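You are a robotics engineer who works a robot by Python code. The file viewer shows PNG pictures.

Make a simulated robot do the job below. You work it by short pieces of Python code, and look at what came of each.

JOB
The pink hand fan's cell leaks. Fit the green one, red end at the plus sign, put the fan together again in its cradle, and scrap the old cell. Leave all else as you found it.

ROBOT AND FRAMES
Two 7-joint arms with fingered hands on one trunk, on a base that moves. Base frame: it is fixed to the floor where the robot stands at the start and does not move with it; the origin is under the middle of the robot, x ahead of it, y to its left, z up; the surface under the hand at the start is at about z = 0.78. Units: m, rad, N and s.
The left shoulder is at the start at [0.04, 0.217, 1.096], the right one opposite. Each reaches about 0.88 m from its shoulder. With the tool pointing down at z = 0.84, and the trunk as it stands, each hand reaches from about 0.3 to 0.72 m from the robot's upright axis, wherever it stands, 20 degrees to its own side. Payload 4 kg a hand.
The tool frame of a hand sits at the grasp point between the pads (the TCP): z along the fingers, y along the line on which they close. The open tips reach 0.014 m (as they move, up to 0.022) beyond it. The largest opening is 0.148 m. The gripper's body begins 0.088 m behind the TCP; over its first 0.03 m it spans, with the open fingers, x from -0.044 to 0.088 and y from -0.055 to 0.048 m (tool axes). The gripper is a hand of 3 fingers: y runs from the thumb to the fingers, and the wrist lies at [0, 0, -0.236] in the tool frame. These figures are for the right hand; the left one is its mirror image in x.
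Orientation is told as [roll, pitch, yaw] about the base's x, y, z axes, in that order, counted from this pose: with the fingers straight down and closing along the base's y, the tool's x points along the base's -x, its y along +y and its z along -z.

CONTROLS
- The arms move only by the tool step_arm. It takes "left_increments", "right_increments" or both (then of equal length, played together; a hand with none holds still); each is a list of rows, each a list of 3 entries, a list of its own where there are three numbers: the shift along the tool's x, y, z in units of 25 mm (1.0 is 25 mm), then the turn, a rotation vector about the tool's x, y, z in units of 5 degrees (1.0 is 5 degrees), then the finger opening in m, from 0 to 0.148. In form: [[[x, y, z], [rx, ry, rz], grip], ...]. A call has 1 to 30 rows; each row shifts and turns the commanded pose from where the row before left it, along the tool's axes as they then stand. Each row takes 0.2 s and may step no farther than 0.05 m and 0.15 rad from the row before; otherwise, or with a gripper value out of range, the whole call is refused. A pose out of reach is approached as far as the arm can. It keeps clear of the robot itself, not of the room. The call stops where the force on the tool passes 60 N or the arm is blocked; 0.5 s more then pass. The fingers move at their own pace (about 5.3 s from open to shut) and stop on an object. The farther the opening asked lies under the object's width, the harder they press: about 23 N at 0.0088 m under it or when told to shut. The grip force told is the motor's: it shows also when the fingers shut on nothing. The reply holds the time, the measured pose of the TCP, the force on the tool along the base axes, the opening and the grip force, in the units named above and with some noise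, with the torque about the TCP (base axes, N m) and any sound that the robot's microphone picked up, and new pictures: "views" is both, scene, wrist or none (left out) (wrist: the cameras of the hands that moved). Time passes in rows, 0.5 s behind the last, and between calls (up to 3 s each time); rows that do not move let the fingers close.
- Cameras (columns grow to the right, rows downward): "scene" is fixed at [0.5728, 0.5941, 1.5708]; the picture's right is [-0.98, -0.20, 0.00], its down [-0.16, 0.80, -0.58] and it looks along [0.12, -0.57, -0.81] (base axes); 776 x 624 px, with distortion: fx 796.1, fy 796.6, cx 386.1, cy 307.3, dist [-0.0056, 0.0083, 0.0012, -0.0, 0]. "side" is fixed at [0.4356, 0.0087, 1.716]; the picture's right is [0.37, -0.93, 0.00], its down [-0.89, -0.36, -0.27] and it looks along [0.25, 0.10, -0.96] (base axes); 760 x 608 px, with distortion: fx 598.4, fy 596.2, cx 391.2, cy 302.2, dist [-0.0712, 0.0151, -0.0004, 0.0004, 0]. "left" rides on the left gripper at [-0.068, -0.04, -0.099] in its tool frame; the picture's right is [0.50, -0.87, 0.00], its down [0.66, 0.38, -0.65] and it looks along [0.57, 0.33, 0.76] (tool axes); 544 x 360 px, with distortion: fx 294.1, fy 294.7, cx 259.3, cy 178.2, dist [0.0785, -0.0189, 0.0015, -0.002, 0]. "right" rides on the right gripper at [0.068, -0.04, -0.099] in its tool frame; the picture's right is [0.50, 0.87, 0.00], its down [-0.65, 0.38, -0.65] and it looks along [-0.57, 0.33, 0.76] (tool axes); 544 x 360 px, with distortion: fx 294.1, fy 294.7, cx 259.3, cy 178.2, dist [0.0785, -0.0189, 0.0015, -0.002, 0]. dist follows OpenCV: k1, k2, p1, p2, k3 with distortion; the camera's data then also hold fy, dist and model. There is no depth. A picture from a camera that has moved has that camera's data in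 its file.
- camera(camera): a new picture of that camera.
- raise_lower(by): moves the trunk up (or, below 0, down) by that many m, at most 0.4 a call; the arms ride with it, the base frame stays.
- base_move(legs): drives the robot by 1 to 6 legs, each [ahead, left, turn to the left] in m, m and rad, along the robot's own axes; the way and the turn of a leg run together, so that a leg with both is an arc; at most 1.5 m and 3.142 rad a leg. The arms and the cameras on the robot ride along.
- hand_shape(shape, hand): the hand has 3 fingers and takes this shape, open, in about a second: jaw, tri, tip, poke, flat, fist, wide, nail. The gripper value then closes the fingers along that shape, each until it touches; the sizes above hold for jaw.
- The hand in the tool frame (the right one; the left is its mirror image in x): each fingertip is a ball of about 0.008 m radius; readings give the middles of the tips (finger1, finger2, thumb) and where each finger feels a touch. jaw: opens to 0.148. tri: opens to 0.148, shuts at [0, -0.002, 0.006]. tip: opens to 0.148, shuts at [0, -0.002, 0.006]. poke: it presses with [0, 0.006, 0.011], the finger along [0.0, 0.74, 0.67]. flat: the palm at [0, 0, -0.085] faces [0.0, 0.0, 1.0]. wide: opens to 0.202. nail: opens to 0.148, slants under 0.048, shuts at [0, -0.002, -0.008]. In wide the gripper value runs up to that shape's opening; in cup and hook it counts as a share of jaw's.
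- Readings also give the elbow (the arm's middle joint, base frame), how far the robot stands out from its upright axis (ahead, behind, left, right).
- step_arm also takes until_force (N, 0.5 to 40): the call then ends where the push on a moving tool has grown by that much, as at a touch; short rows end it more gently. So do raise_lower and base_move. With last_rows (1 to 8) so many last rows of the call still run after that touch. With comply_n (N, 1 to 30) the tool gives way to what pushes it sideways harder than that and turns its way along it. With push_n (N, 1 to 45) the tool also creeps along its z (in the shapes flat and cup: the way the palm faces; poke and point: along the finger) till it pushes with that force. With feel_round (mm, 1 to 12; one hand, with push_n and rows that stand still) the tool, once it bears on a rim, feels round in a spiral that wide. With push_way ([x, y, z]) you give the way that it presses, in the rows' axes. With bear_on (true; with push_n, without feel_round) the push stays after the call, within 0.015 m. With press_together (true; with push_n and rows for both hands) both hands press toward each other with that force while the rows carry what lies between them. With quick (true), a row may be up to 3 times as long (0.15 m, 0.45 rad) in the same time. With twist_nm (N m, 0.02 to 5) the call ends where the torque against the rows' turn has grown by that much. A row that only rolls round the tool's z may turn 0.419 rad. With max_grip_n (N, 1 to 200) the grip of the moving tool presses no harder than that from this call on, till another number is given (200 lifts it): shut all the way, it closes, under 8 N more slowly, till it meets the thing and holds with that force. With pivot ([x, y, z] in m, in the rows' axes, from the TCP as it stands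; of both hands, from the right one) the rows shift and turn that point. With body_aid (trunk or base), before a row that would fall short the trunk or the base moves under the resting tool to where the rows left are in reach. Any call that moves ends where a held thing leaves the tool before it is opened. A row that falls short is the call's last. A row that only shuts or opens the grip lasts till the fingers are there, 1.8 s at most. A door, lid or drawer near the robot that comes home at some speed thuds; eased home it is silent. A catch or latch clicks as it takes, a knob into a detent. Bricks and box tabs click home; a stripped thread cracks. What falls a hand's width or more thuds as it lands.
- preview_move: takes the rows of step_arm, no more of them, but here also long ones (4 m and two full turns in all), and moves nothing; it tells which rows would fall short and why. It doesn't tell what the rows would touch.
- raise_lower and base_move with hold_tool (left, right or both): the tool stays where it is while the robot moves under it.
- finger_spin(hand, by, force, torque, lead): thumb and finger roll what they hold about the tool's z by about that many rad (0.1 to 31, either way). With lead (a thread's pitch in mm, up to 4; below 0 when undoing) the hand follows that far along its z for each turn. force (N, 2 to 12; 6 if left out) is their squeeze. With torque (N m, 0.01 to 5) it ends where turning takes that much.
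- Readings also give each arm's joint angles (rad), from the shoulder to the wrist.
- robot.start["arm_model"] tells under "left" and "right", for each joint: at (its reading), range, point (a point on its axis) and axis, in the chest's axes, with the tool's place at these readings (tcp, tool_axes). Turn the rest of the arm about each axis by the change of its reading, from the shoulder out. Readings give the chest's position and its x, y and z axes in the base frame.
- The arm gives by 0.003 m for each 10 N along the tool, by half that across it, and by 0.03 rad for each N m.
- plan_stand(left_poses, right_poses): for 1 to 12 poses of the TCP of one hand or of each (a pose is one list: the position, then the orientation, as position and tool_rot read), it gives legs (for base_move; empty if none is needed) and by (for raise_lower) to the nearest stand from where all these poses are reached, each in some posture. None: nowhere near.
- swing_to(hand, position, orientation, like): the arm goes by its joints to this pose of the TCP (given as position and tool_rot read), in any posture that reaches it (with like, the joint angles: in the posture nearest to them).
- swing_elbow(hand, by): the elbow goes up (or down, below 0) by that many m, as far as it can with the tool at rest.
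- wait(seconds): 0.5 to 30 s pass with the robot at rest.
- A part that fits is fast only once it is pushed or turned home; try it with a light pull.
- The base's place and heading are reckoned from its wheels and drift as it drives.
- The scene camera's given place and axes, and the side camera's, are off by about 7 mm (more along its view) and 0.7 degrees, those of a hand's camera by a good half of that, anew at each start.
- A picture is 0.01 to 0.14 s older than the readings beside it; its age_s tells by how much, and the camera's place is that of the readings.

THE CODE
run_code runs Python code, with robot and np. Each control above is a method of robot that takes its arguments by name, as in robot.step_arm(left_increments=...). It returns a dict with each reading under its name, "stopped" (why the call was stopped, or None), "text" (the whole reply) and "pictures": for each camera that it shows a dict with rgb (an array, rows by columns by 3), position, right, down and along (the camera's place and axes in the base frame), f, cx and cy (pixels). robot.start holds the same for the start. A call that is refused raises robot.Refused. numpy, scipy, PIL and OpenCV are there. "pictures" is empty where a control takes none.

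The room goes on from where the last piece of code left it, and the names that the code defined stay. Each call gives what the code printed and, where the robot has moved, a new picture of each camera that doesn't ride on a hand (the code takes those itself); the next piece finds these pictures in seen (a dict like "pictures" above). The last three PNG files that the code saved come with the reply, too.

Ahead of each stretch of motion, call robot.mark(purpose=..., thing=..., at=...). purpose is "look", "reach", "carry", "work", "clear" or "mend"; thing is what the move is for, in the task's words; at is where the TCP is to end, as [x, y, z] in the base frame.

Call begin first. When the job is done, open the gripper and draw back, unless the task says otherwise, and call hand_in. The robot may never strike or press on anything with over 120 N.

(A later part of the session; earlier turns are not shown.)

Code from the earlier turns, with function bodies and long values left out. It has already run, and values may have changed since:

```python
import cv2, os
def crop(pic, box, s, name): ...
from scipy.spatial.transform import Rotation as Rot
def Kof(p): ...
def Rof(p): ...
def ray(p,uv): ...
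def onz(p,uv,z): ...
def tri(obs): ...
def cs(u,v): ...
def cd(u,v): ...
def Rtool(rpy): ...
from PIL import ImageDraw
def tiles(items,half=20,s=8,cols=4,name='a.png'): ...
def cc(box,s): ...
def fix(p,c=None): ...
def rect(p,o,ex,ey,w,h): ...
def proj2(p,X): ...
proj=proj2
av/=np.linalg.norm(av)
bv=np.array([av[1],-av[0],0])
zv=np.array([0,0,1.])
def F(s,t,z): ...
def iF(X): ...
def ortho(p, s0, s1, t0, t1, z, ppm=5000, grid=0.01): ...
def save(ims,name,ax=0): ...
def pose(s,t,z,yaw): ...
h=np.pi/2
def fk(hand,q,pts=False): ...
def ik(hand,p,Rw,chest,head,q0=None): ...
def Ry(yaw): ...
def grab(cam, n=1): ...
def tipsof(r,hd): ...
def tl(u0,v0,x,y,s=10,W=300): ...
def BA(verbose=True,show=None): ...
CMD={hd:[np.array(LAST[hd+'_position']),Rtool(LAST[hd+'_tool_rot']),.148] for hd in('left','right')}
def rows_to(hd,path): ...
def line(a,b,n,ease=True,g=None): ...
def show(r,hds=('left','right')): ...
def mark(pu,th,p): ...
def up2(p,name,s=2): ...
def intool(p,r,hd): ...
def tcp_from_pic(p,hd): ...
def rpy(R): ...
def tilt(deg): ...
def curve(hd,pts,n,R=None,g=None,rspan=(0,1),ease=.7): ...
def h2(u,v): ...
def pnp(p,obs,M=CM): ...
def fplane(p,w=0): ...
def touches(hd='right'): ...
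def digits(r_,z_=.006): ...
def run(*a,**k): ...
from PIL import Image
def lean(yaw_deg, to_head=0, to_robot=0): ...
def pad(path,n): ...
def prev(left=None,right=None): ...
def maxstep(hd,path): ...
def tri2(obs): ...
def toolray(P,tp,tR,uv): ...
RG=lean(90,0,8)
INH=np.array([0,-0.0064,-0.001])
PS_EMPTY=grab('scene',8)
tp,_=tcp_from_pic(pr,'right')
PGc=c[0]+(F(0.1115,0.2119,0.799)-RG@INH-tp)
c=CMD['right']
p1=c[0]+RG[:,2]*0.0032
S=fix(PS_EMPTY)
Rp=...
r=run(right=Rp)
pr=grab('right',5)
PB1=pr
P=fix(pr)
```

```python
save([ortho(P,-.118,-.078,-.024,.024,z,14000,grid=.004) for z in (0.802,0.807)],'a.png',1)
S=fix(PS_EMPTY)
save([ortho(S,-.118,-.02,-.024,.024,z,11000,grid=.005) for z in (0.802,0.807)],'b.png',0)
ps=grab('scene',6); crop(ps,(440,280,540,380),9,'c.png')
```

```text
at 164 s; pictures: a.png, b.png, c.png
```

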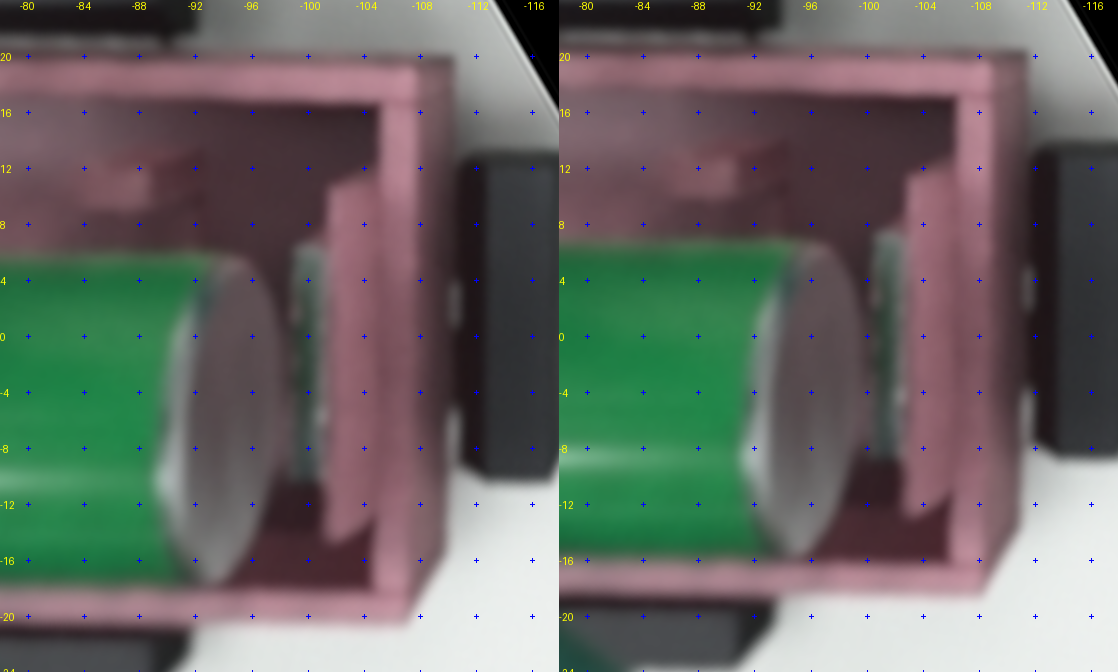

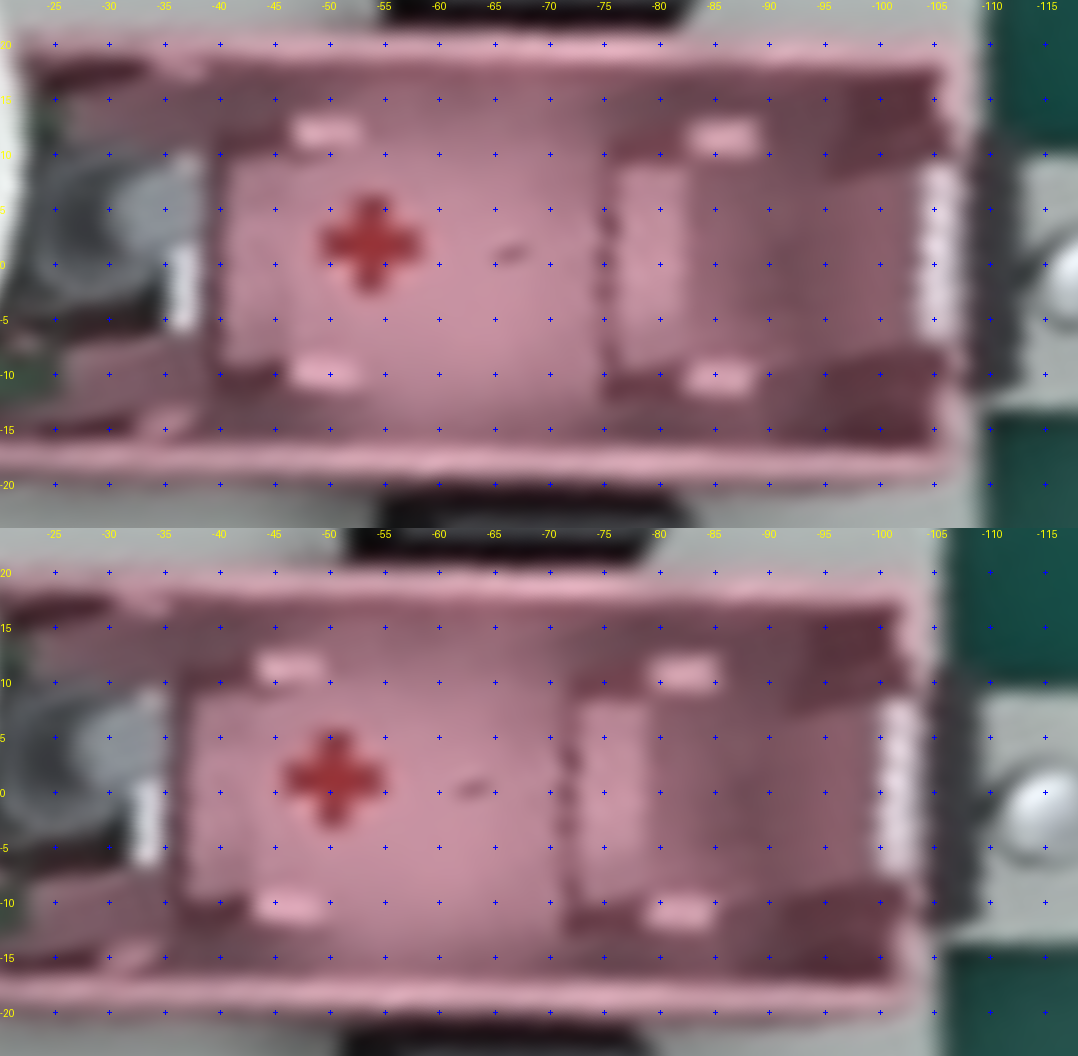

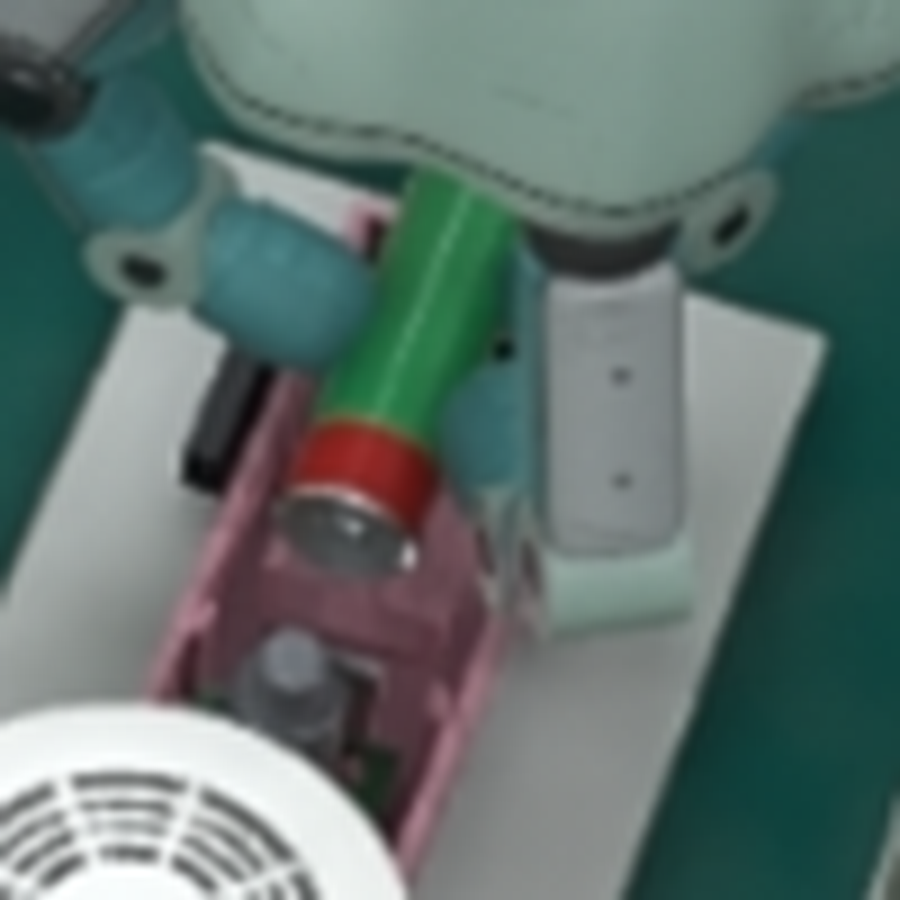

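```python
c=CMD['right']; tp,_=tcp_from_pic(pr,'right'); print(iF(c[0]))
RI=Ry(h-np.radians(1.0))
pa=c[0]+av*0.0017-bv*0.0009
path=[[c[0]+(pa-c[0])*.6-zv*0.002,Ry(h-np.radians(.6)),c[2]],[pa-zv*0.005,RI,c[2]]]+[[pa-zv*d,RI,c[2]] for d in np.arange(0.007,0.0251,0.002)]
mark('carry','green cell',path[-1][0])
r=run(right=path,until_force=3.0)
pr=grab('right',5); up2(pr,'c.png'); PB2=pr
P=fix(pr)
save([ortho(P,-.13,.0,-.035,.035,0.802,8000),ortho(P,-.13,.0,-.035,.035,tcp_from_pic(pr,'right')[0][2]+.003,8000)],'a.png',0)
print(iF(tcp_from_pic(pr,'right')[0]),iF(P['position']),iF(CMD['right'][0]))
ps=grab('scene',6); crop(ps,(440,280,540,380),9,'b.png')
```

```text
[-0.069  -0.0045  0.8245]
t 166.4 stopped stopped in row 9 (right hand): the force on the tool changed by as much as was asked; the commanded pose now lies on the row's line, as far along as the tool got {'right_touch': [[0.0095, 0.0031, -0.0032], [-0.008, 0.002, -0.0028], [0.0018, -0.0134, -0.0017]]}
  right stz [-67.3  -3.8 807.3] rot [0.003 0.006 1.552] F [-0.9, 1.1, 0.6] M [0.02, 0.01, 0.03] w 0.0195 gf 8.1 
    tips [[0.0119, 0.0092, -0.0095], [-0.0109, 0.0089, -0.0109], [-0.0001, -0.0191, -0.0077]]
  EXTRA {'stopped in row 9 (right hand)': "the force on the tool changed by as much as was asked; the commanded pose now lies on the row's line, as far along as the tool got"}
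[-0.0685 -0.0043  0.8072] [-0.1353  0.028   0.9068] [-0.0673 -0.0038  0.8073]
at 166 s; pictures: scene, side, c.png, a.png, b.png
```

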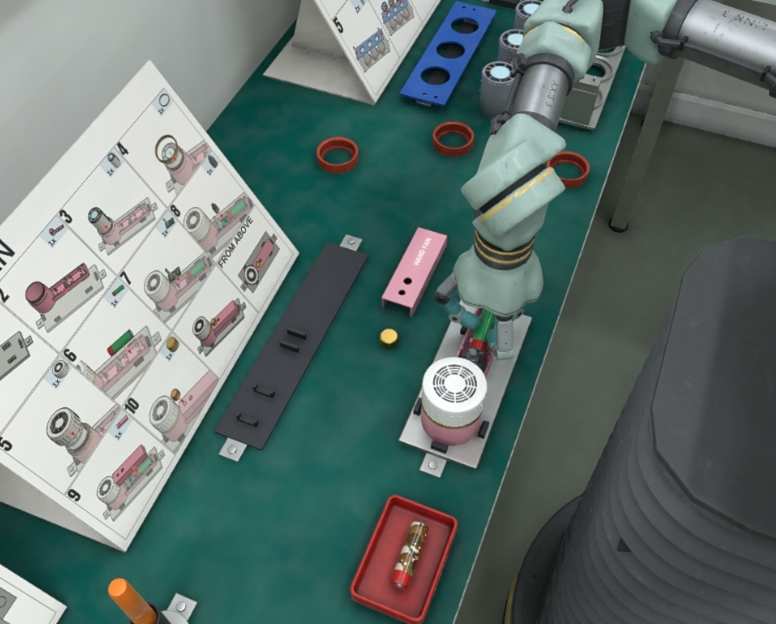

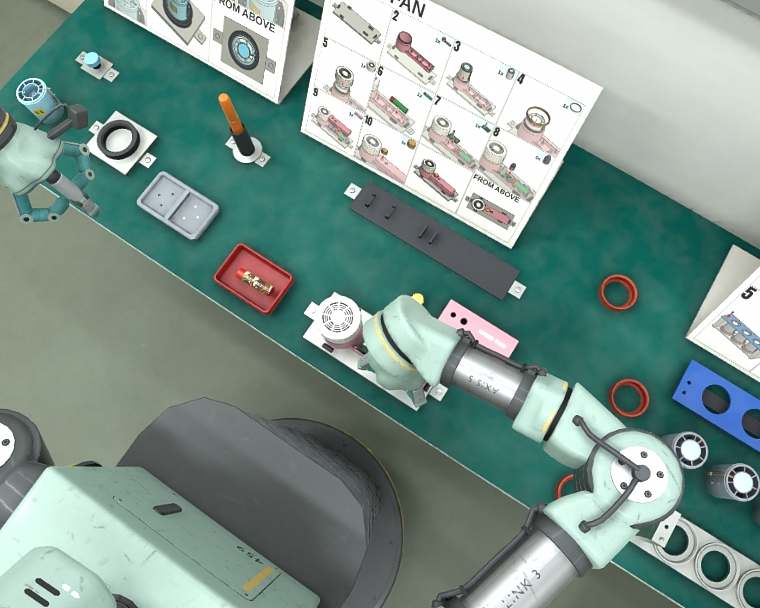

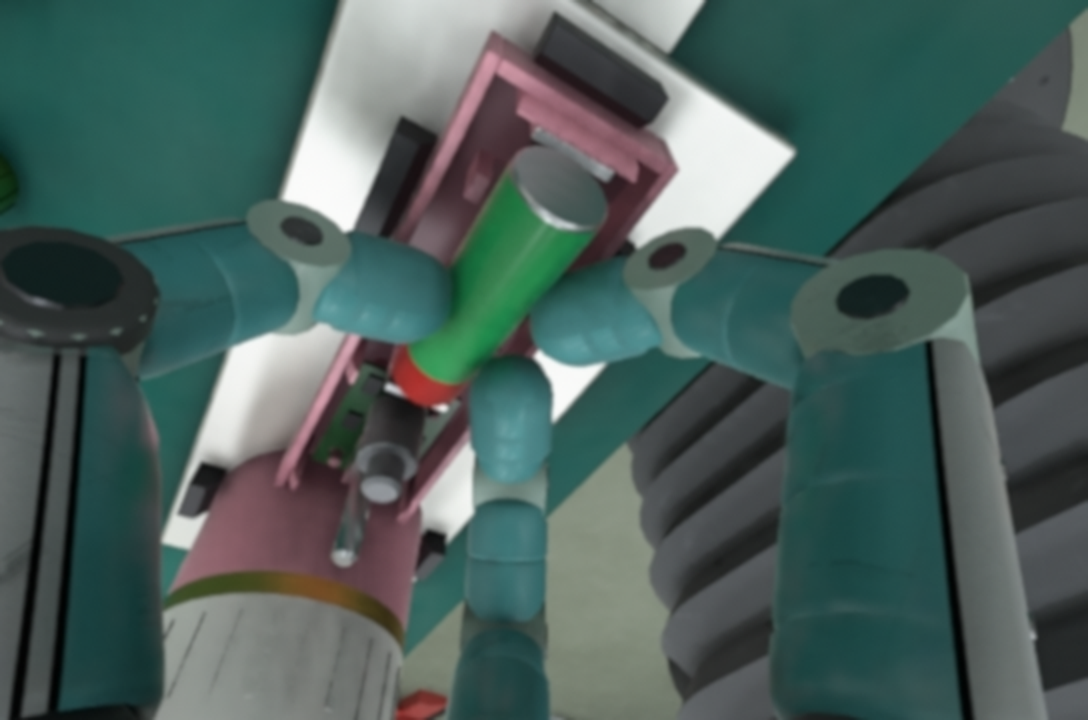

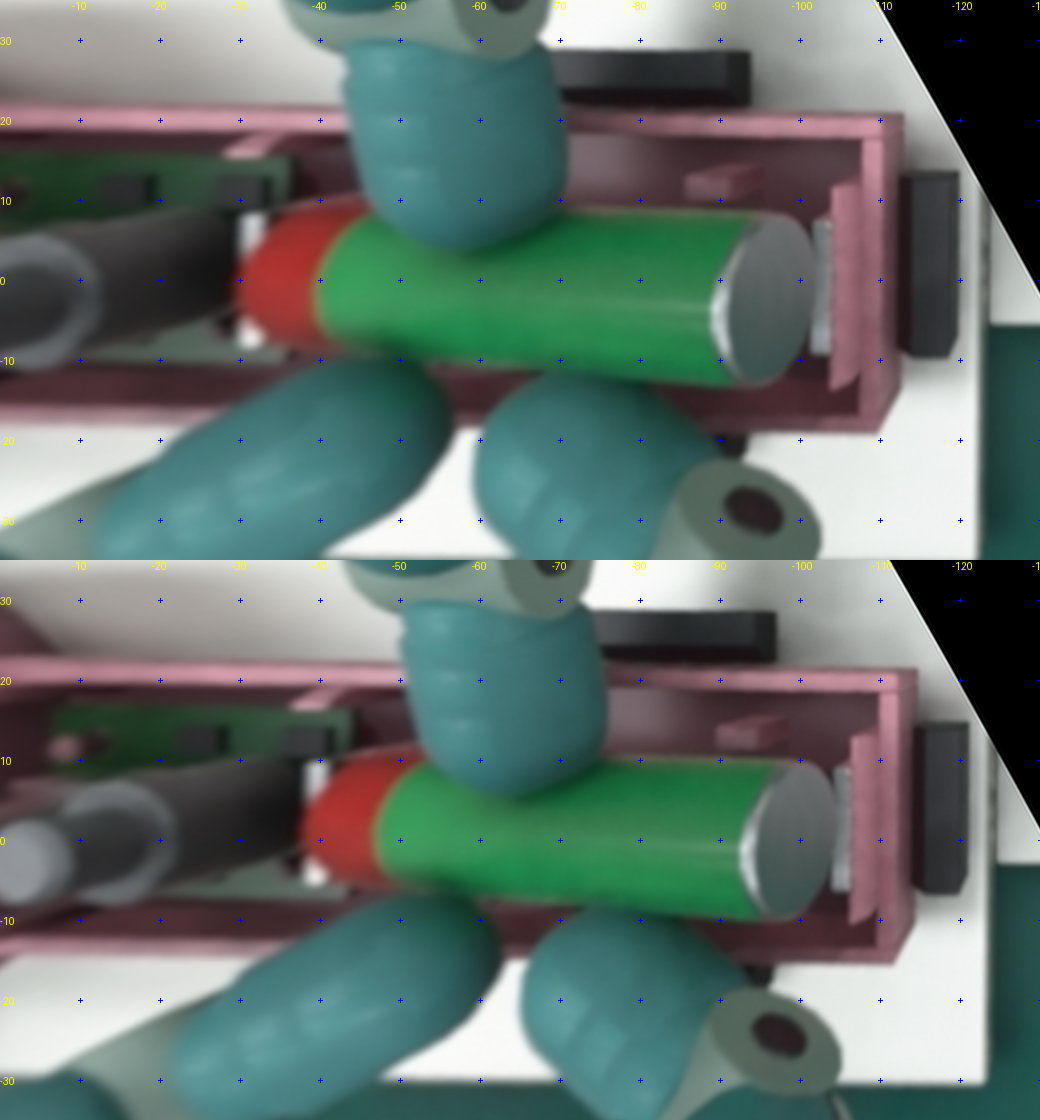

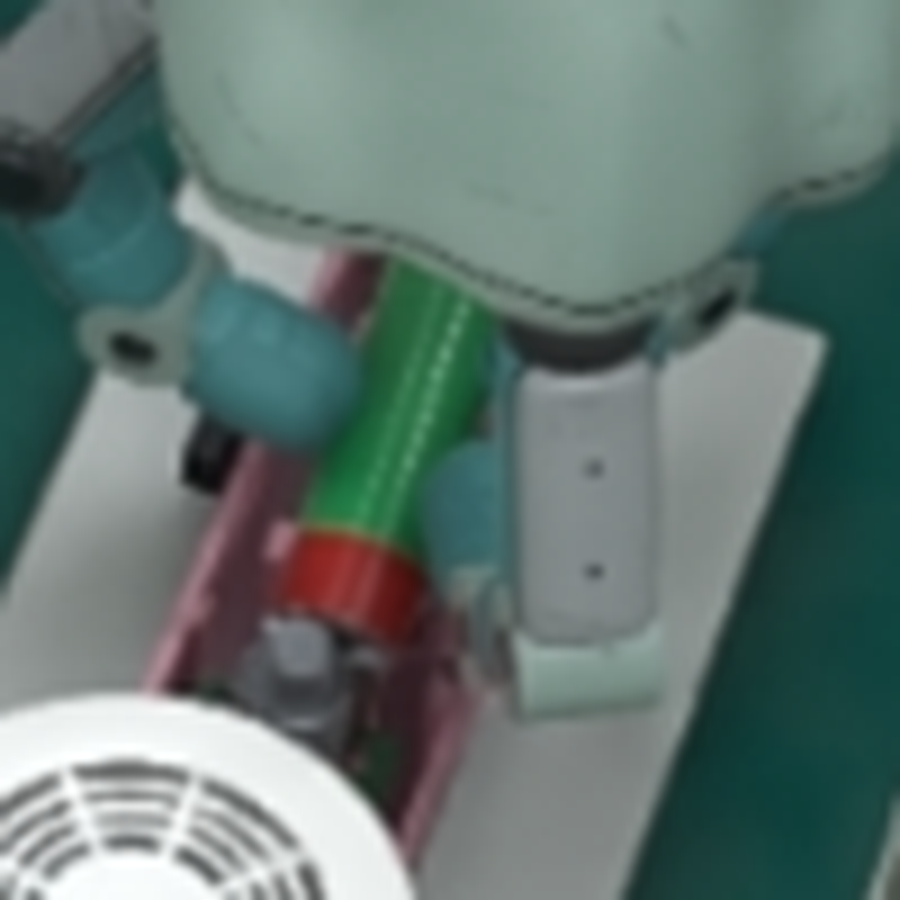

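```python
def zoom(p,box,s,grid=10,pts=None):
    im=Image.fromarray(p['rgb']).crop(box); im=im.resize((im.width*s,im.height*s),Image.BICUBIC); d=ImageDraw.Draw(im)
    for u in range((box[0]//grid+1)*grid,box[2],grid):
        d.text(((u-box[0]+.5)*s-8,0),str(u),fill='yellow')
        for v in range((box[1]//grid+1)*grid,box[3],grid):
            x,y=(u-box[0]+.5)*s,(v-box[1]+.5)*s; d.line([x-2,y,x+2,y],fill='blue'); d.line([x,y-2,x,y+2],fill='blue')
    for v in range((box[1]//grid+1)*grid,box[3],grid): d.text((0,(v-box[1]+.5)*s-5),str(v),fill='yellow')
    if pts is not None:
        for u,v in pts:
            x,y=(u-box[0]+.5)*s,(v-box[1]+.5)*s; d.ellipse([x-1,y-1,x+1,y+1],fill='yellow')
    return np.array(im)
save([zoom(PB2,(235,35,335,135),10)],'a.png')
save([zoom(PB2,(170,140,260,230),10)],'b.png')
save([zoom(PB1,(235,35,335,135),7),zoom(PB1,(170,140,270,240),7)],'c.png',1)
```

```text
at 166 s; pictures: a.png, b.png, c.png
```

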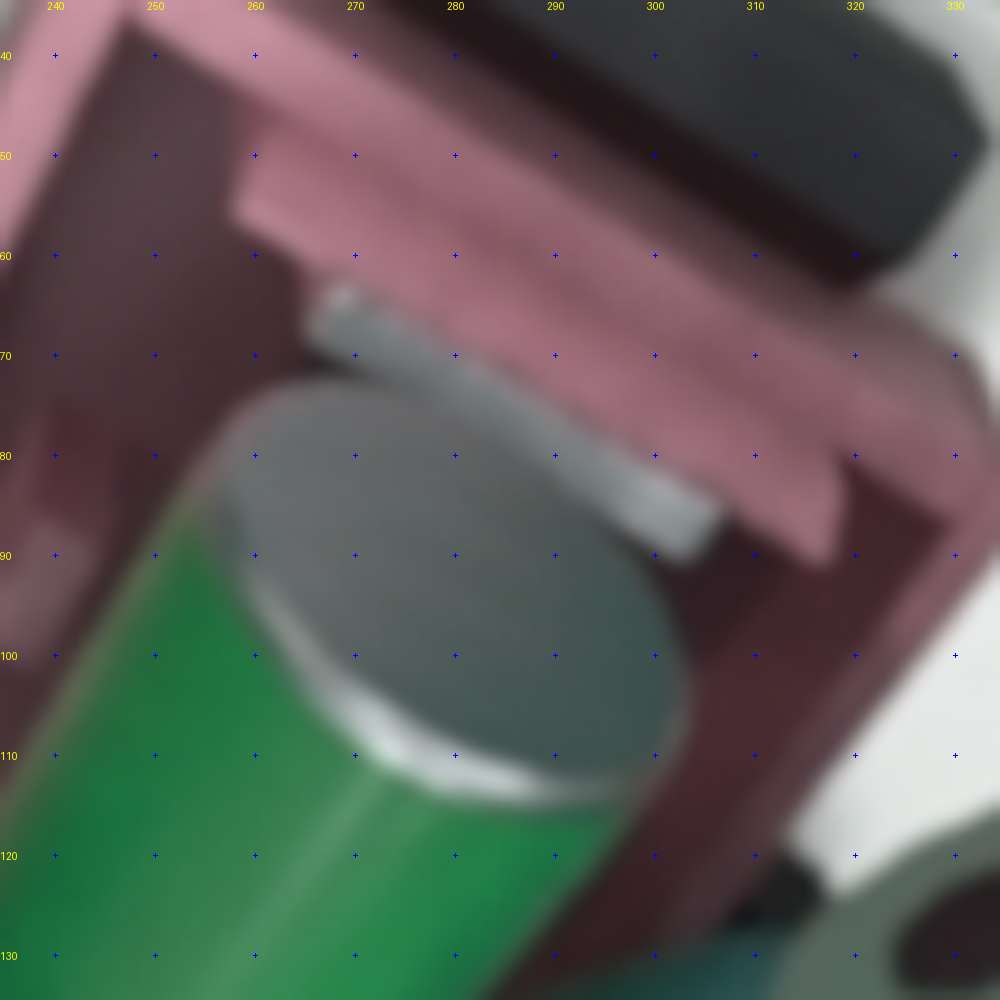

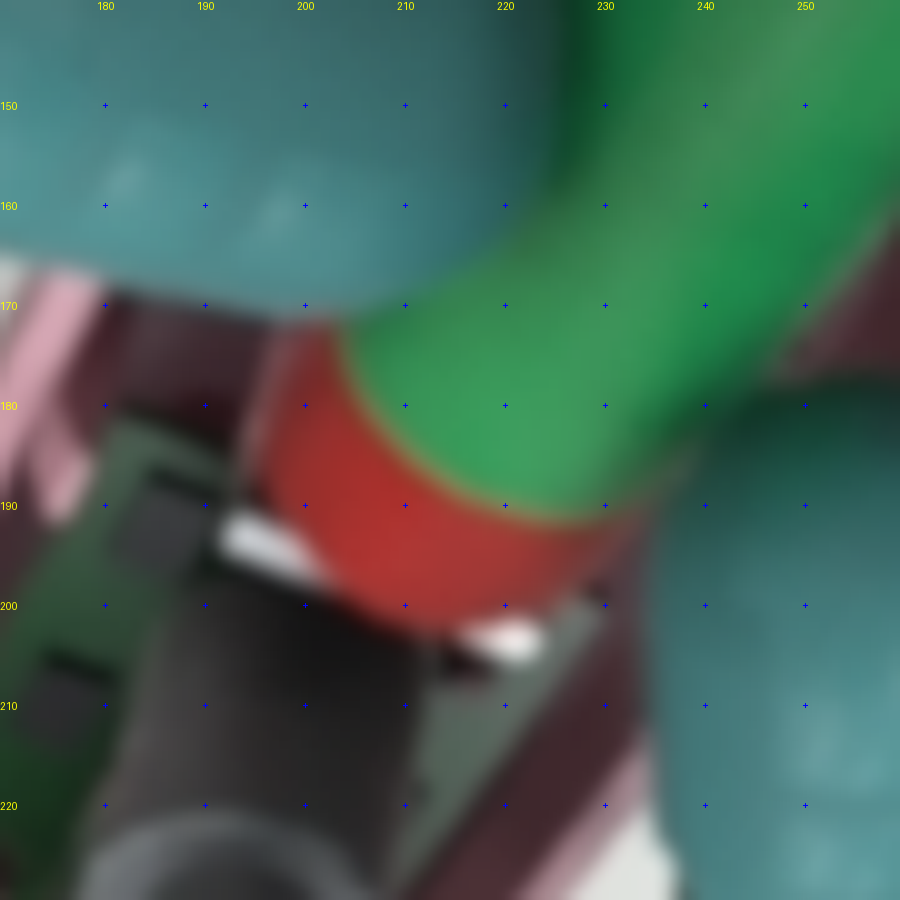

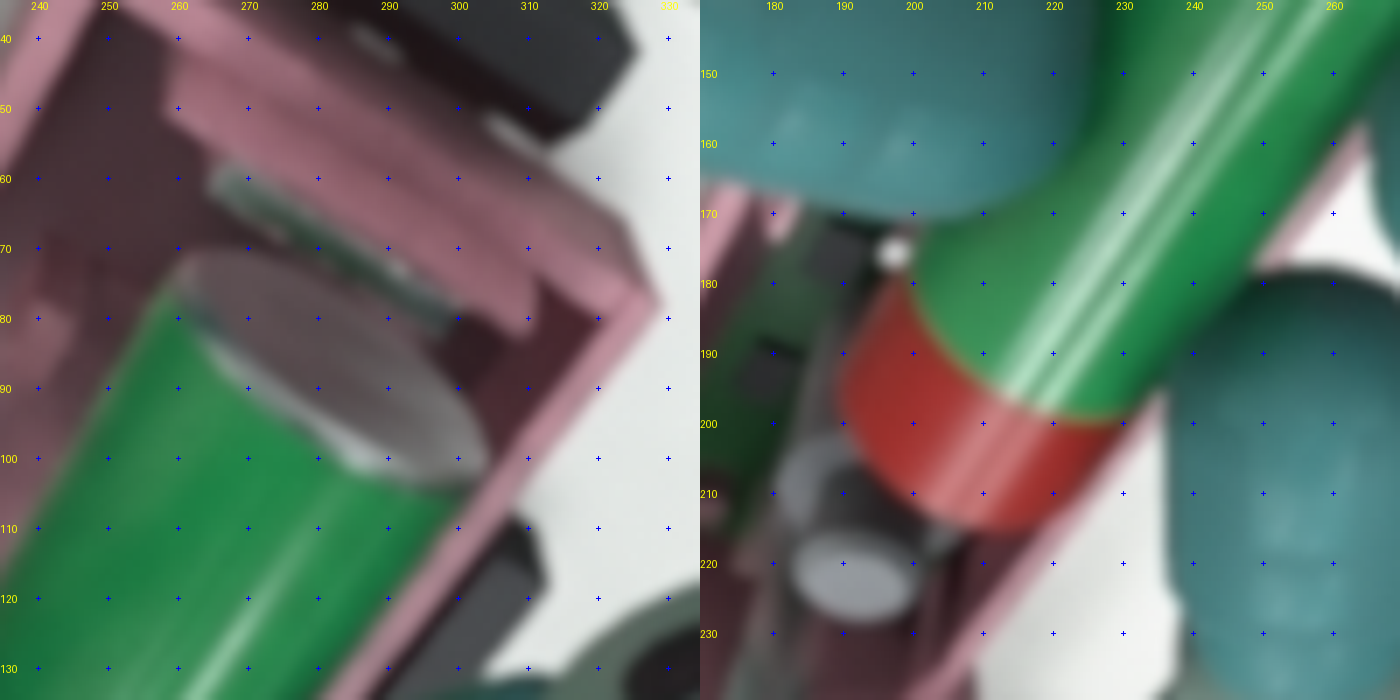

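```python
from scipy.optimize import least_squares
E2=dict(tail=[(256,80),(260,74.5),(268,72.3),(278,74.8),(290,82.5),(298,91),(302.5,100),(302.5,107),(298,111.3),(290,112),(280,109.5),(270,103.5),(262,95)],
 band=[(203.5,173),(206,180),(211,186),(218,190),(225,191.7)],head=[(195.5,186),(198.5,193),(203,199),(210,202.5),(216,203),(224,199.5)],
 sil=[(253,84),(236,114),(297,116),(284,133),(256,163),(240,181)])
E1=dict(tail=[(259.5,74),(263,70.5),(270,70.5),(280,74.5),(290,82),(298,90),(303,98),(302,103),(295,103.3),(285,99),(275,92),(265,83)],
 band=[(199,180),(203,188),(210,194.5),(218,198.3),(226,199.5)],head=[(189.5,196),(192,203),(198,210),(206,214.5),(213,215.3),(219,212.5)],
 sil=[(257,77),(236,114),(300,106),(281,132),(261,160),(235,194)])
def cyl(x):
    T=F(*(np.array(x[:3])/1000)); pi_,ya=np.radians(x[3:5])
    a=np.cos(pi_)*(np.cos(ya)*av+np.sin(ya)*bv)+np.sin(pi_)*zv
    e1=np.cross(a,zv); e1/=np.linalg.norm(e1); return T,a,e1,np.cross(e1,a)
th=np.linspace(0,2*np.pi,1440)
def rim(x,l,rr):
    T,a,e1,e2=cyl(x); return T+a*l/1000+(np.outer(np.cos(th),e1)+np.outer(np.sin(th),e2))*rr/1000
def cres(x,P,E,lb,lh,rt,R0):
    out=[]
    for k,l,rr in (('tail',0,rt),('band',lb,R0),('head',lh,R0)):
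        if k not in E: continue
        q=proj(P,rim(x,l,rr)).astype(np.float32)
        out+=[cv2.pointPolygonTest(q.reshape(-1,1,2),(float(u),float(v)),True) for u,v in E[k]]
    T,a,_,_=cyl(x)
    for uv in E.get('sil',[]):
        o,d=ray(P,uv); n=np.cross(d,a); n/=np.linalg.norm(n); out.append((abs((T-o)@n)*1000-R0)*2.6)
    return out
P1,P2=fix(PB1),fix(PB2)
for R0 in (9.0,9.2):
    f=lambda y: cres(y[:5],P1,E1,*y[10:],R0)+cres(y[5:10],P2,E2,*y[10:],R0)
    o=least_squares(f,[-102,1.3,826.6,0,0,-100,1,817,-14,0,53,65,9],diff_step=None,x_scale=1,jac=lambda y:np.array([(np.array(f(y+e*.05))-np.array(f(y-e*.05)))/.1 for e in np.eye(13)]).T)
    print(R0,o.x.round(2),np.std(o.fun).round(2))
for z in (.804,.806,.808,.810):
    print(z,'tail plate inner corners',[(iF(onz(P2,uv,z))*1000).round(1)[:2].tolist() for uv in [(265,68.5),(303,91),(269,62.5),(307,85)]],'head plate',[(iF(onz(P2,uv,z))*1000).round(1)[:2].tolist() for uv in [(193.5,190.5),(224,201.7),(191,195),(222,206)]])
    print('    before: tail',[(iF(onz(P1,uv,z))*1000).round(1)[:2].tolist() for uv in [(264,62),(297,83),(267,57)]],'head',[(iF(onz(P1,uv,z))*1000).round(1)[:2].tolist() for uv in [(197,173.3),(194.7,177)]])
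```

```text
9.0 [-102.17    0.98  824.89   -0.74    0.01 -101.06    1.11  813.35  -12.47   -0.65   53.05   64.78    8.89] 0.48
9.2 [-101.43    0.36  822.72   -0.75    0.   -100.31    0.52  811.3   -12.48   -0.64   54.22   66.22    9.09] 0.49
0.804 tail plate inner corners [[-102.2, 7.7], [-102.0, -8.5], [-104.7, 7.5], [-104.5, -8.5]] head plate [[-35.1, 8.5], [-35.3, -7.3], [-31.7, 8.5], [-32.0, -7.7]]
    before: tail [[-99.7, 6.7], [-99.3, -9.5], [-101.9, 6.7]] head [[-32.4, 7.8], [-29.4, 7.9]]
0.806 tail plate inner corners [[-102.9, 8.1], [-102.6, -7.8], [-105.3, 7.9], [-105.1, -7.8]] head plate [[-37.1, 8.9], [-37.2, -6.6], [-33.8, 8.9], [-34.0, -7.0]]
    before: tail [[-100.3, 7.1], [-99.9, -8.9], [-102.5, 7.1]] head [[-34.1, 8.2], [-31.2, 8.3]]
0.808 tail plate inner corners [[-103.5, 8.5], [-103.3, -7.1], [-105.9, 8.3], [-105.7, -7.1]] head plate [[-39.0, 9.3], [-39.2, -5.9], [-35.8, 9.3], [-36.0, -6.3]]
    before: tail [[-100.9, 7.5], [-100.5, -8.2], [-103.1, 7.4]] head [[-35.9, 8.5], [-33.0, 8.6]]
0.81 tail plate inner corners [[-104.2, 8.9], [-103.9, -6.4], [-106.5, 8.7], [-106.3, -6.3]] head plate [[-41.0, 9.7], [-41.1, -5.3], [-37.8, 9.7], [-38.1, -5.6]]
    before: tail [[-101.5, 7.9], [-101.1, -7.6], [-103.6, 7.8]] head [[-37.6, 8.9], [-34.8, 9.0]]
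at 166 s; pictures: none, as the robot has not moved
```

```python
CMD['right'][0]=(np.array(r['right_position'])+tcp_from_pic(PB2,'right')[0])/2
c=CMD['right']; tp2=tcp_from_pic(PB2,'right')[0]
piv=F(-0.103,0.001,0.8046)+(c[0]-tp2)
def about(c,piv,deg,sh):
    Q=Rot.from_rotvec(bv*np.radians(deg)).as_matrix(); return [piv+Q@(c[0]-piv)+sh,Q@c[1],c[2]]
print((Rot.from_rotvec(bv*.1).as_matrix()@av)[2])
path=[about(c,piv,9*u,zv*0.0013*min(1,2*u)+av*0.0023*u**2) for u in (.15,.4,.7,.9,1)]
e=path[-1]
path+=[[e[0]+av*0.0004*min(1,d/.003)-zv*d,e[1],e[2]] for d in (0.0007,0.002,0.0035,0.005,0.0065,0.008,0.0095,0.011)]
print([(iF(p[0])*1000).round(1).tolist() for p in path])
mark('work','green cell',path[-1][0])
r=run(right=path,until_force=4.0)
pr=grab('right',5); up2(pr,'c.png'); PB3=pr
P=fix(pr)
save([ortho(P,-.13,.0,-.035,.035,0.802,8000)],'a.png',0)
print(iF(tcp_from_pic(pr,'right')[0]),iF(P['position']),iF(CMD['right'][0]))
save([zoom(pr,(235,35,335,135),7),zoom(pr,(170,140,270,240),7)],'b.png',1)
```

```text
0.09983341664682818
[[-67.9, -4.0, 808.4], [-67.7, -4.0, 810.4], [-67.3, -4.0, 812.3], [-66.7, -4.0, 813.4], [-66.4, -4.0, 813.9], [-66.3, -4.0, 813.2], [-66.1, -4.0, 811.9], [-66.0, -4.0, 810.4], [-66.0, -4.0, 808.9], [-66.0, -4.0, 807.4], [-66.0, -4.0, 805.9], [-66.0, -4.0, 804.4], [-66.0, -4.0, 802.9]]
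t 169.3 stopped stopped in row 12 (right hand): the force on the tool changed by as much as was asked; the commanded pose now lies on the row's line, as far along as the tool got {'right_touch': [[0.0108, 0.0036, -0.0029], [-0.0086, 0.0035, -0.0012], [0.0029, -0.0135, -0.0016]]}
  right stz [-65.9  -4.1 808.9] rot [ 0.006 -0.154  1.549] F [-0.7, -0.4, 0.4] M [0.0, 0.01, -0.06] w 0.0194 gf 8.0 
    tips [[0.0131, 0.0102, -0.01], [-0.0102, 0.0102, -0.0092], [-0.0002, -0.0187, -0.0093]]
  EXTRA {'stopped in row 12 (right hand)': "the force on the tool changed by as much as was asked; the commanded pose now lies on the row's line, as far along as the tool got"}
[-0.0662 -0.005   0.8092] [-0.1479  0.0272  0.8971] [-0.0659 -0.0041  0.8089]
at 169 s; pictures: scene, side, c.png, a.png, b.png
```

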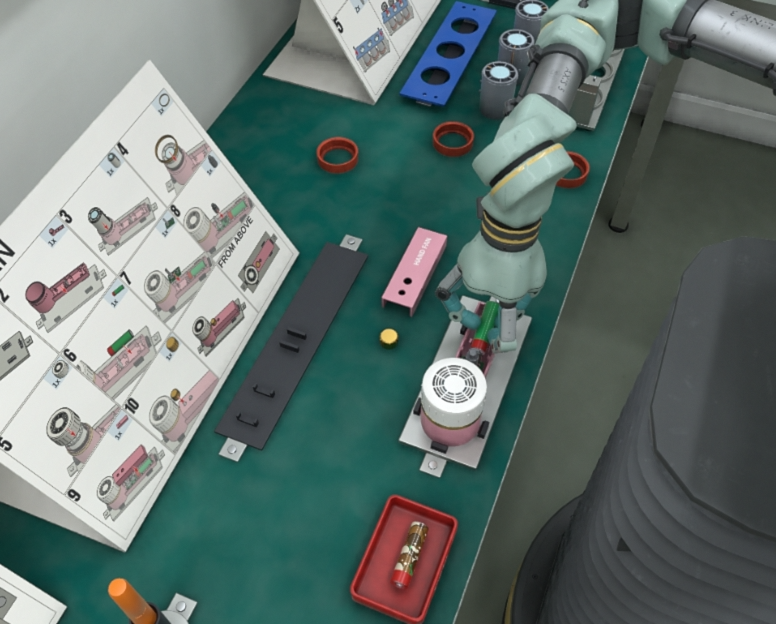

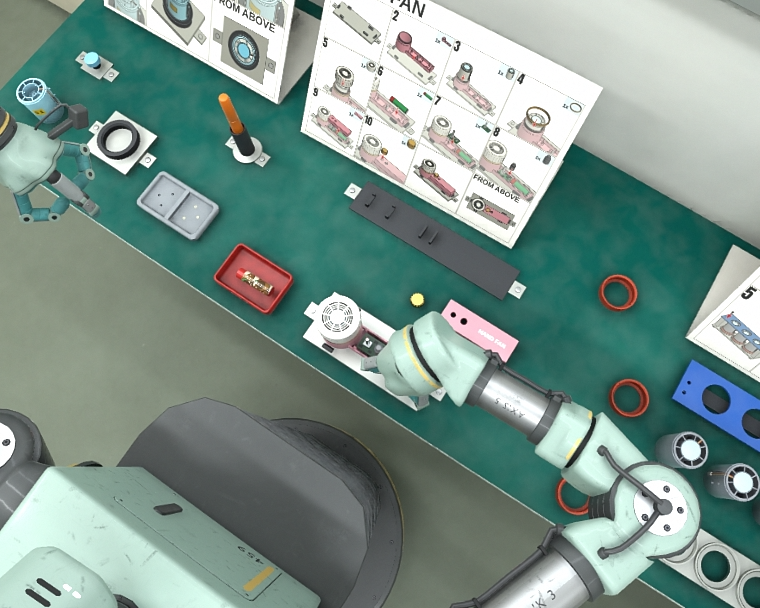

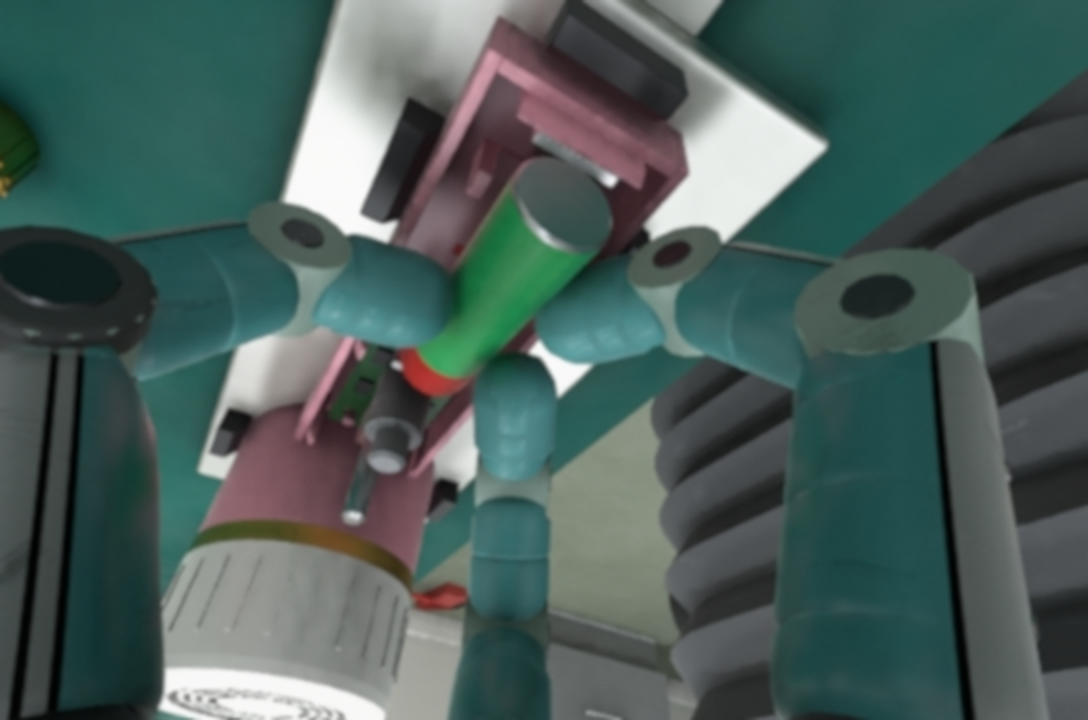

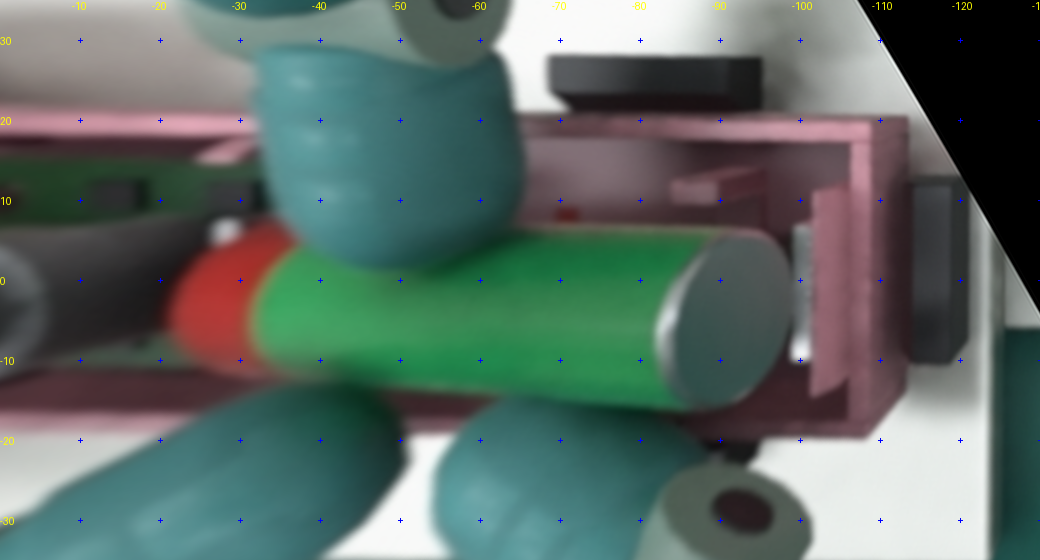

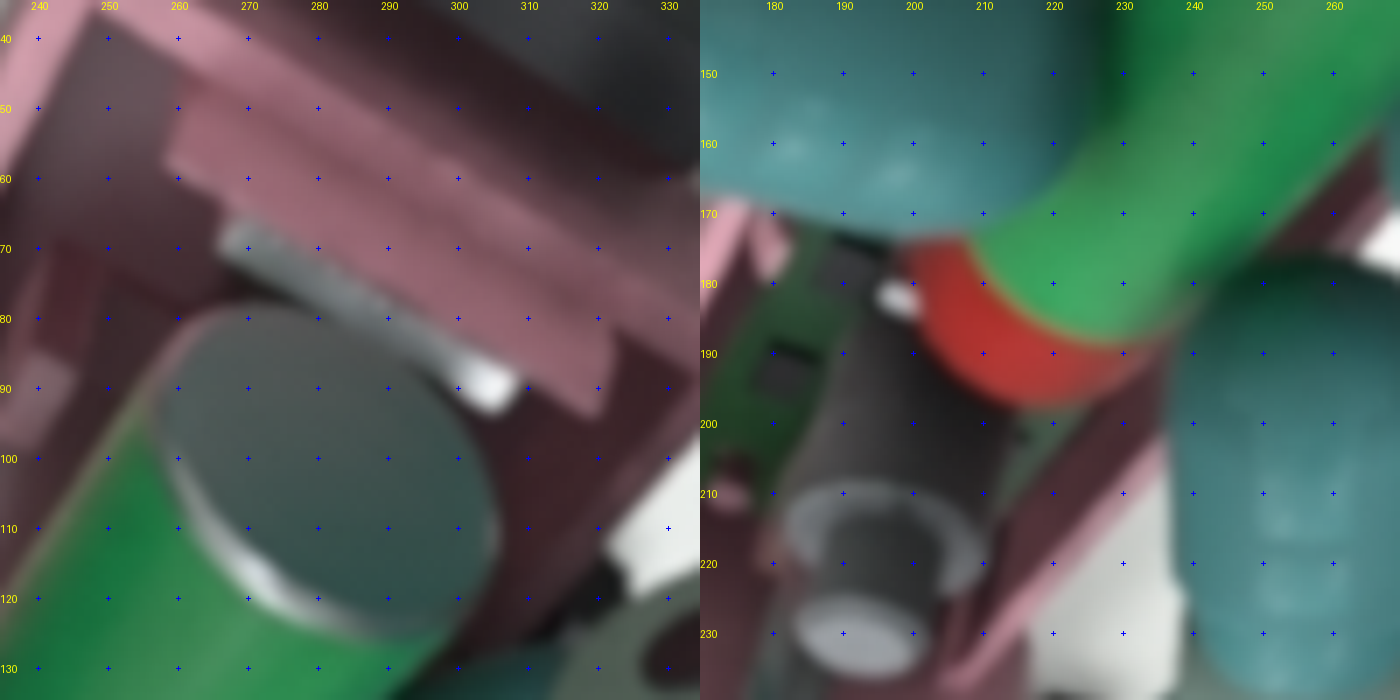

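```python
E3=dict(tail=[(256.5,90),(260,81.5),(267,77.7),(277,78.7),(289,85),(298,93),(304,104),(305.5,113),(302,121),(295,124.5),(285,123.3),(274,117),(263,105)],
 band=[(208,173),(211,179),(216,184.5),(223,188),(230,189)],head=[(199,178),(201,185),(206,192),(212,196.3),(219,197.5),(227,195)],
 sil=[(255,88),(236,117),(299,124),(291,133),(260,162),(244,179)])
def fitcell(pic,E,x0=(-100,1,812,-8,0)):
    Pp=fix(pic); f=lambda y: cres(y,Pp,E,53.05,64.8,8.89,9.0)
    o=least_squares(f,x0,jac=lambda y:np.array([(np.array(f(y+e*.05))-np.array(f(y-e*.05)))/.1 for e in np.eye(5)]).T)
    T,a,_,_=cyl(o.x); print('tail centre,pitch,yaw',o.x.round(2),'rms',np.std(o.fun).round(2),'head centre',(iF(T+a*.065)*1000).round(1)); return o.x
x3=fitcell(PB3,E3); P3=fix(PB3)
for z in (.804,.806,.808):
    print(z,'tail plate inner corners',[(iF(onz(P3,uv,z))*1000).round(1)[:2].tolist() for uv in [(265,70.5),(305,94),(268.5,65)]],'head plate',[(iF(onz(P3,uv,z))*1000).round(1)[:2].tolist() for uv in [(196.5,179.5),(194.8,183)]])
ps=grab('scene',6); S=fix(ps)
pts=np.vstack([proj(S,rim(x3,l,9))[::40] for l in (0,53,64.8)])
save([zoom(ps,(450,290,520,370),10),zoom(ps,(450,290,520,370),10,pts=pts)],'a.png',1)
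print(r['text'])
```

```text
tail centre,pitch,yaw [-99.97  -0.05 815.28 -10.86  -1.12] rms 0.68 head centre [-36.1  -1.3 803. ]
0.804 tail plate inner corners [[-100.1, 7.3], [-99.8, -9.3], [-102.4, 7.2]] head plate [[-32.3, 7.9], [-29.3, 7.7]]
0.806 tail plate inner corners [[-101.2, 7.7], [-100.9, -8.5], [-103.4, 7.7]] head plate [[-34.8, 8.3], [-31.8, 8.1]]
0.808 tail plate inner corners [[-102.2, 8.1], [-101.9, -7.8], [-104.4, 8.1]] head plate [[-37.3, 8.7], [-34.4, 8.5]]
time: 169.3
left_position: [0.5978, 0.5272, 0.96]
left_tool_rot: [-0.436, 0.005, -0.188]
left_contact_force: [-0.1, -0.8, 0.0]
left_moment: [-0.02, -0.01, 0.03]
left_grip_width: 0.0
left_grasp_force: 0.1
left_shape: poke
left_fingertips: [[-0.016, 0.0103, -0.0328], [0.0159, 0.009, -0.0317], [-0.0002, 0.0002, 0.0057]]
left_joint angles: [1.091, 1.585, -0.826, 1.918, -1.742, 2.028, -1.82]
left_elbow: [0.3662, 0.7386, 1.1036]
right_position: [0.5727, 0.0501, 0.8089]
right_tool_rot: [0.006, -0.154, 1.359]
right_contact_force: [-0.7, -0.4, 0.4]
right_moment: [0.0, 0.01, -0.06]
right_grip_width: 0.0194
right_grasp_force: 8.0
right_shape: nail
right_fingertips: [[0.0131, 0.0102, -0.01], [-0.0102, 0.0102, -0.0092], [-0.0002, -0.0187, -0.0093]]
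right_touch: [[0.0108, 0.0036, -0.0029], [-0.0086, 0.0035, -0.0012], [0.0029, -0.0135, -0.0016]]
right_joint angles: [1.485, 0.504, -1.641, 2.084, -2.176, 1.621, 1.115]
right_elbow: [0.4838, -0.2518, 1.0621]
right joints allow a turn about the tool's z of: [2.443, -4.363]
trunk travel left (down, up): [-0.265, 0.241]
robot x, y, heading: [0.1932, 0.1826, -0.197]
stands out: [0.473, 0.276, 0.645, 0.427]
chest position: [0.1932, 0.1808, 1.093]
chest axes: [[0.9804, -0.197, -0.0036], [0.197, 0.9804, -0.0015], [0.0038, 0.0008, 1.0]]
stopped in row 12 (right hand): the force on the tool changed by as much as was asked; the commanded pose now lies on the row's line, as far along as the tool got
at 169 s; pictures: a.png
```

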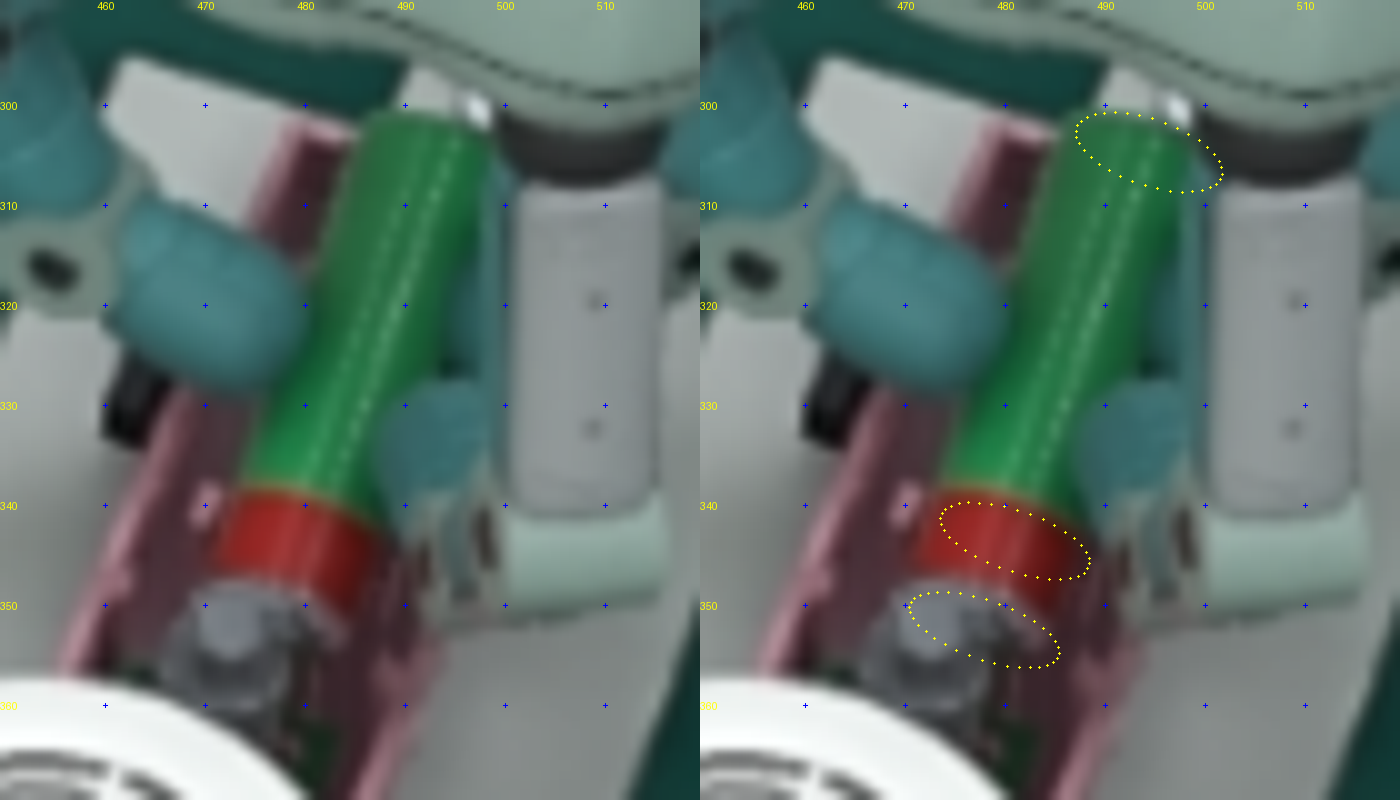

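```python
CMD['right'][0]=(np.array(r['right_position'])+tcp_from_pic(PB3,'right')[0])/2
c=CMD['right']; tp3=tcp_from_pic(PB3,'right')[0]
piv=F(-0.1012,0.0,0.8064)+(c[0]-tp3)
def about2(c,piv,deg,yawdeg,sh):
    Q=Rot.from_rotvec(-zv*np.radians(yawdeg)).as_matrix()@Rot.from_rotvec(bv*np.radians(deg)).as_matrix(); return [piv+Q@(c[0]-piv)+sh,Q@c[1],c[2]]
path=[about2(c,piv,8*u,1.3*u,-zv*0.0006*u) for u in (.12,.35,.62,.85,1)]
print([(iF(p[0])*1000).round(1).tolist() for p in path])
mark('work','green cell',path[-1][0])
r=run(right=path)
pr=grab('right',5); PB4=pr
P=fix(pr)
save([ortho(P,-.13,.0,-.035,.035,0.802,8000)],'a.png',0)
print(iF(tcp_from_pic(pr,'right')[0]),iF(P['position']),iF(CMD['right'][0]))
save([zoom(pr,(235,45,335,145),7),zoom(pr,(170,140,270,240),7)],'b.png',1)
ps=grab('scene',6); save([zoom(ps,(450,290,520,370),10)],'c.png',1)
```

```text
[[-66.1, -4.4, 809.5], [-66.2, -4.3, 810.5], [-66.3, -4.1, 811.7], [-66.5, -3.9, 812.6], [-66.6, -3.8, 813.3]]
t 170.7 stopped None {'right_touch': [[0.0096, 0.0028, -0.003], [-0.0081, 0.0014, -0.0023], [0.0025, -0.0136, -0.0025]]}
  right stz [-66.9  -3.1 813.5] rot [ 0.011 -0.294  1.53 ] F [-0.6, -0.6, -1.2] M [0.0, 0.01, 0.01] w 0.0192 gf 7.9 
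    tips [[0.0129, 0.0077, -0.0099], [-0.0101, 0.0095, -0.009], [0.0002, -0.0191, -0.0076]]
[-0.0674 -0.0046  0.8131] [-0.1611  0.0262  0.8888] [-0.0666 -0.0038  0.8133]
at 171 s; pictures: scene, side, a.png, b.png, c.png
```

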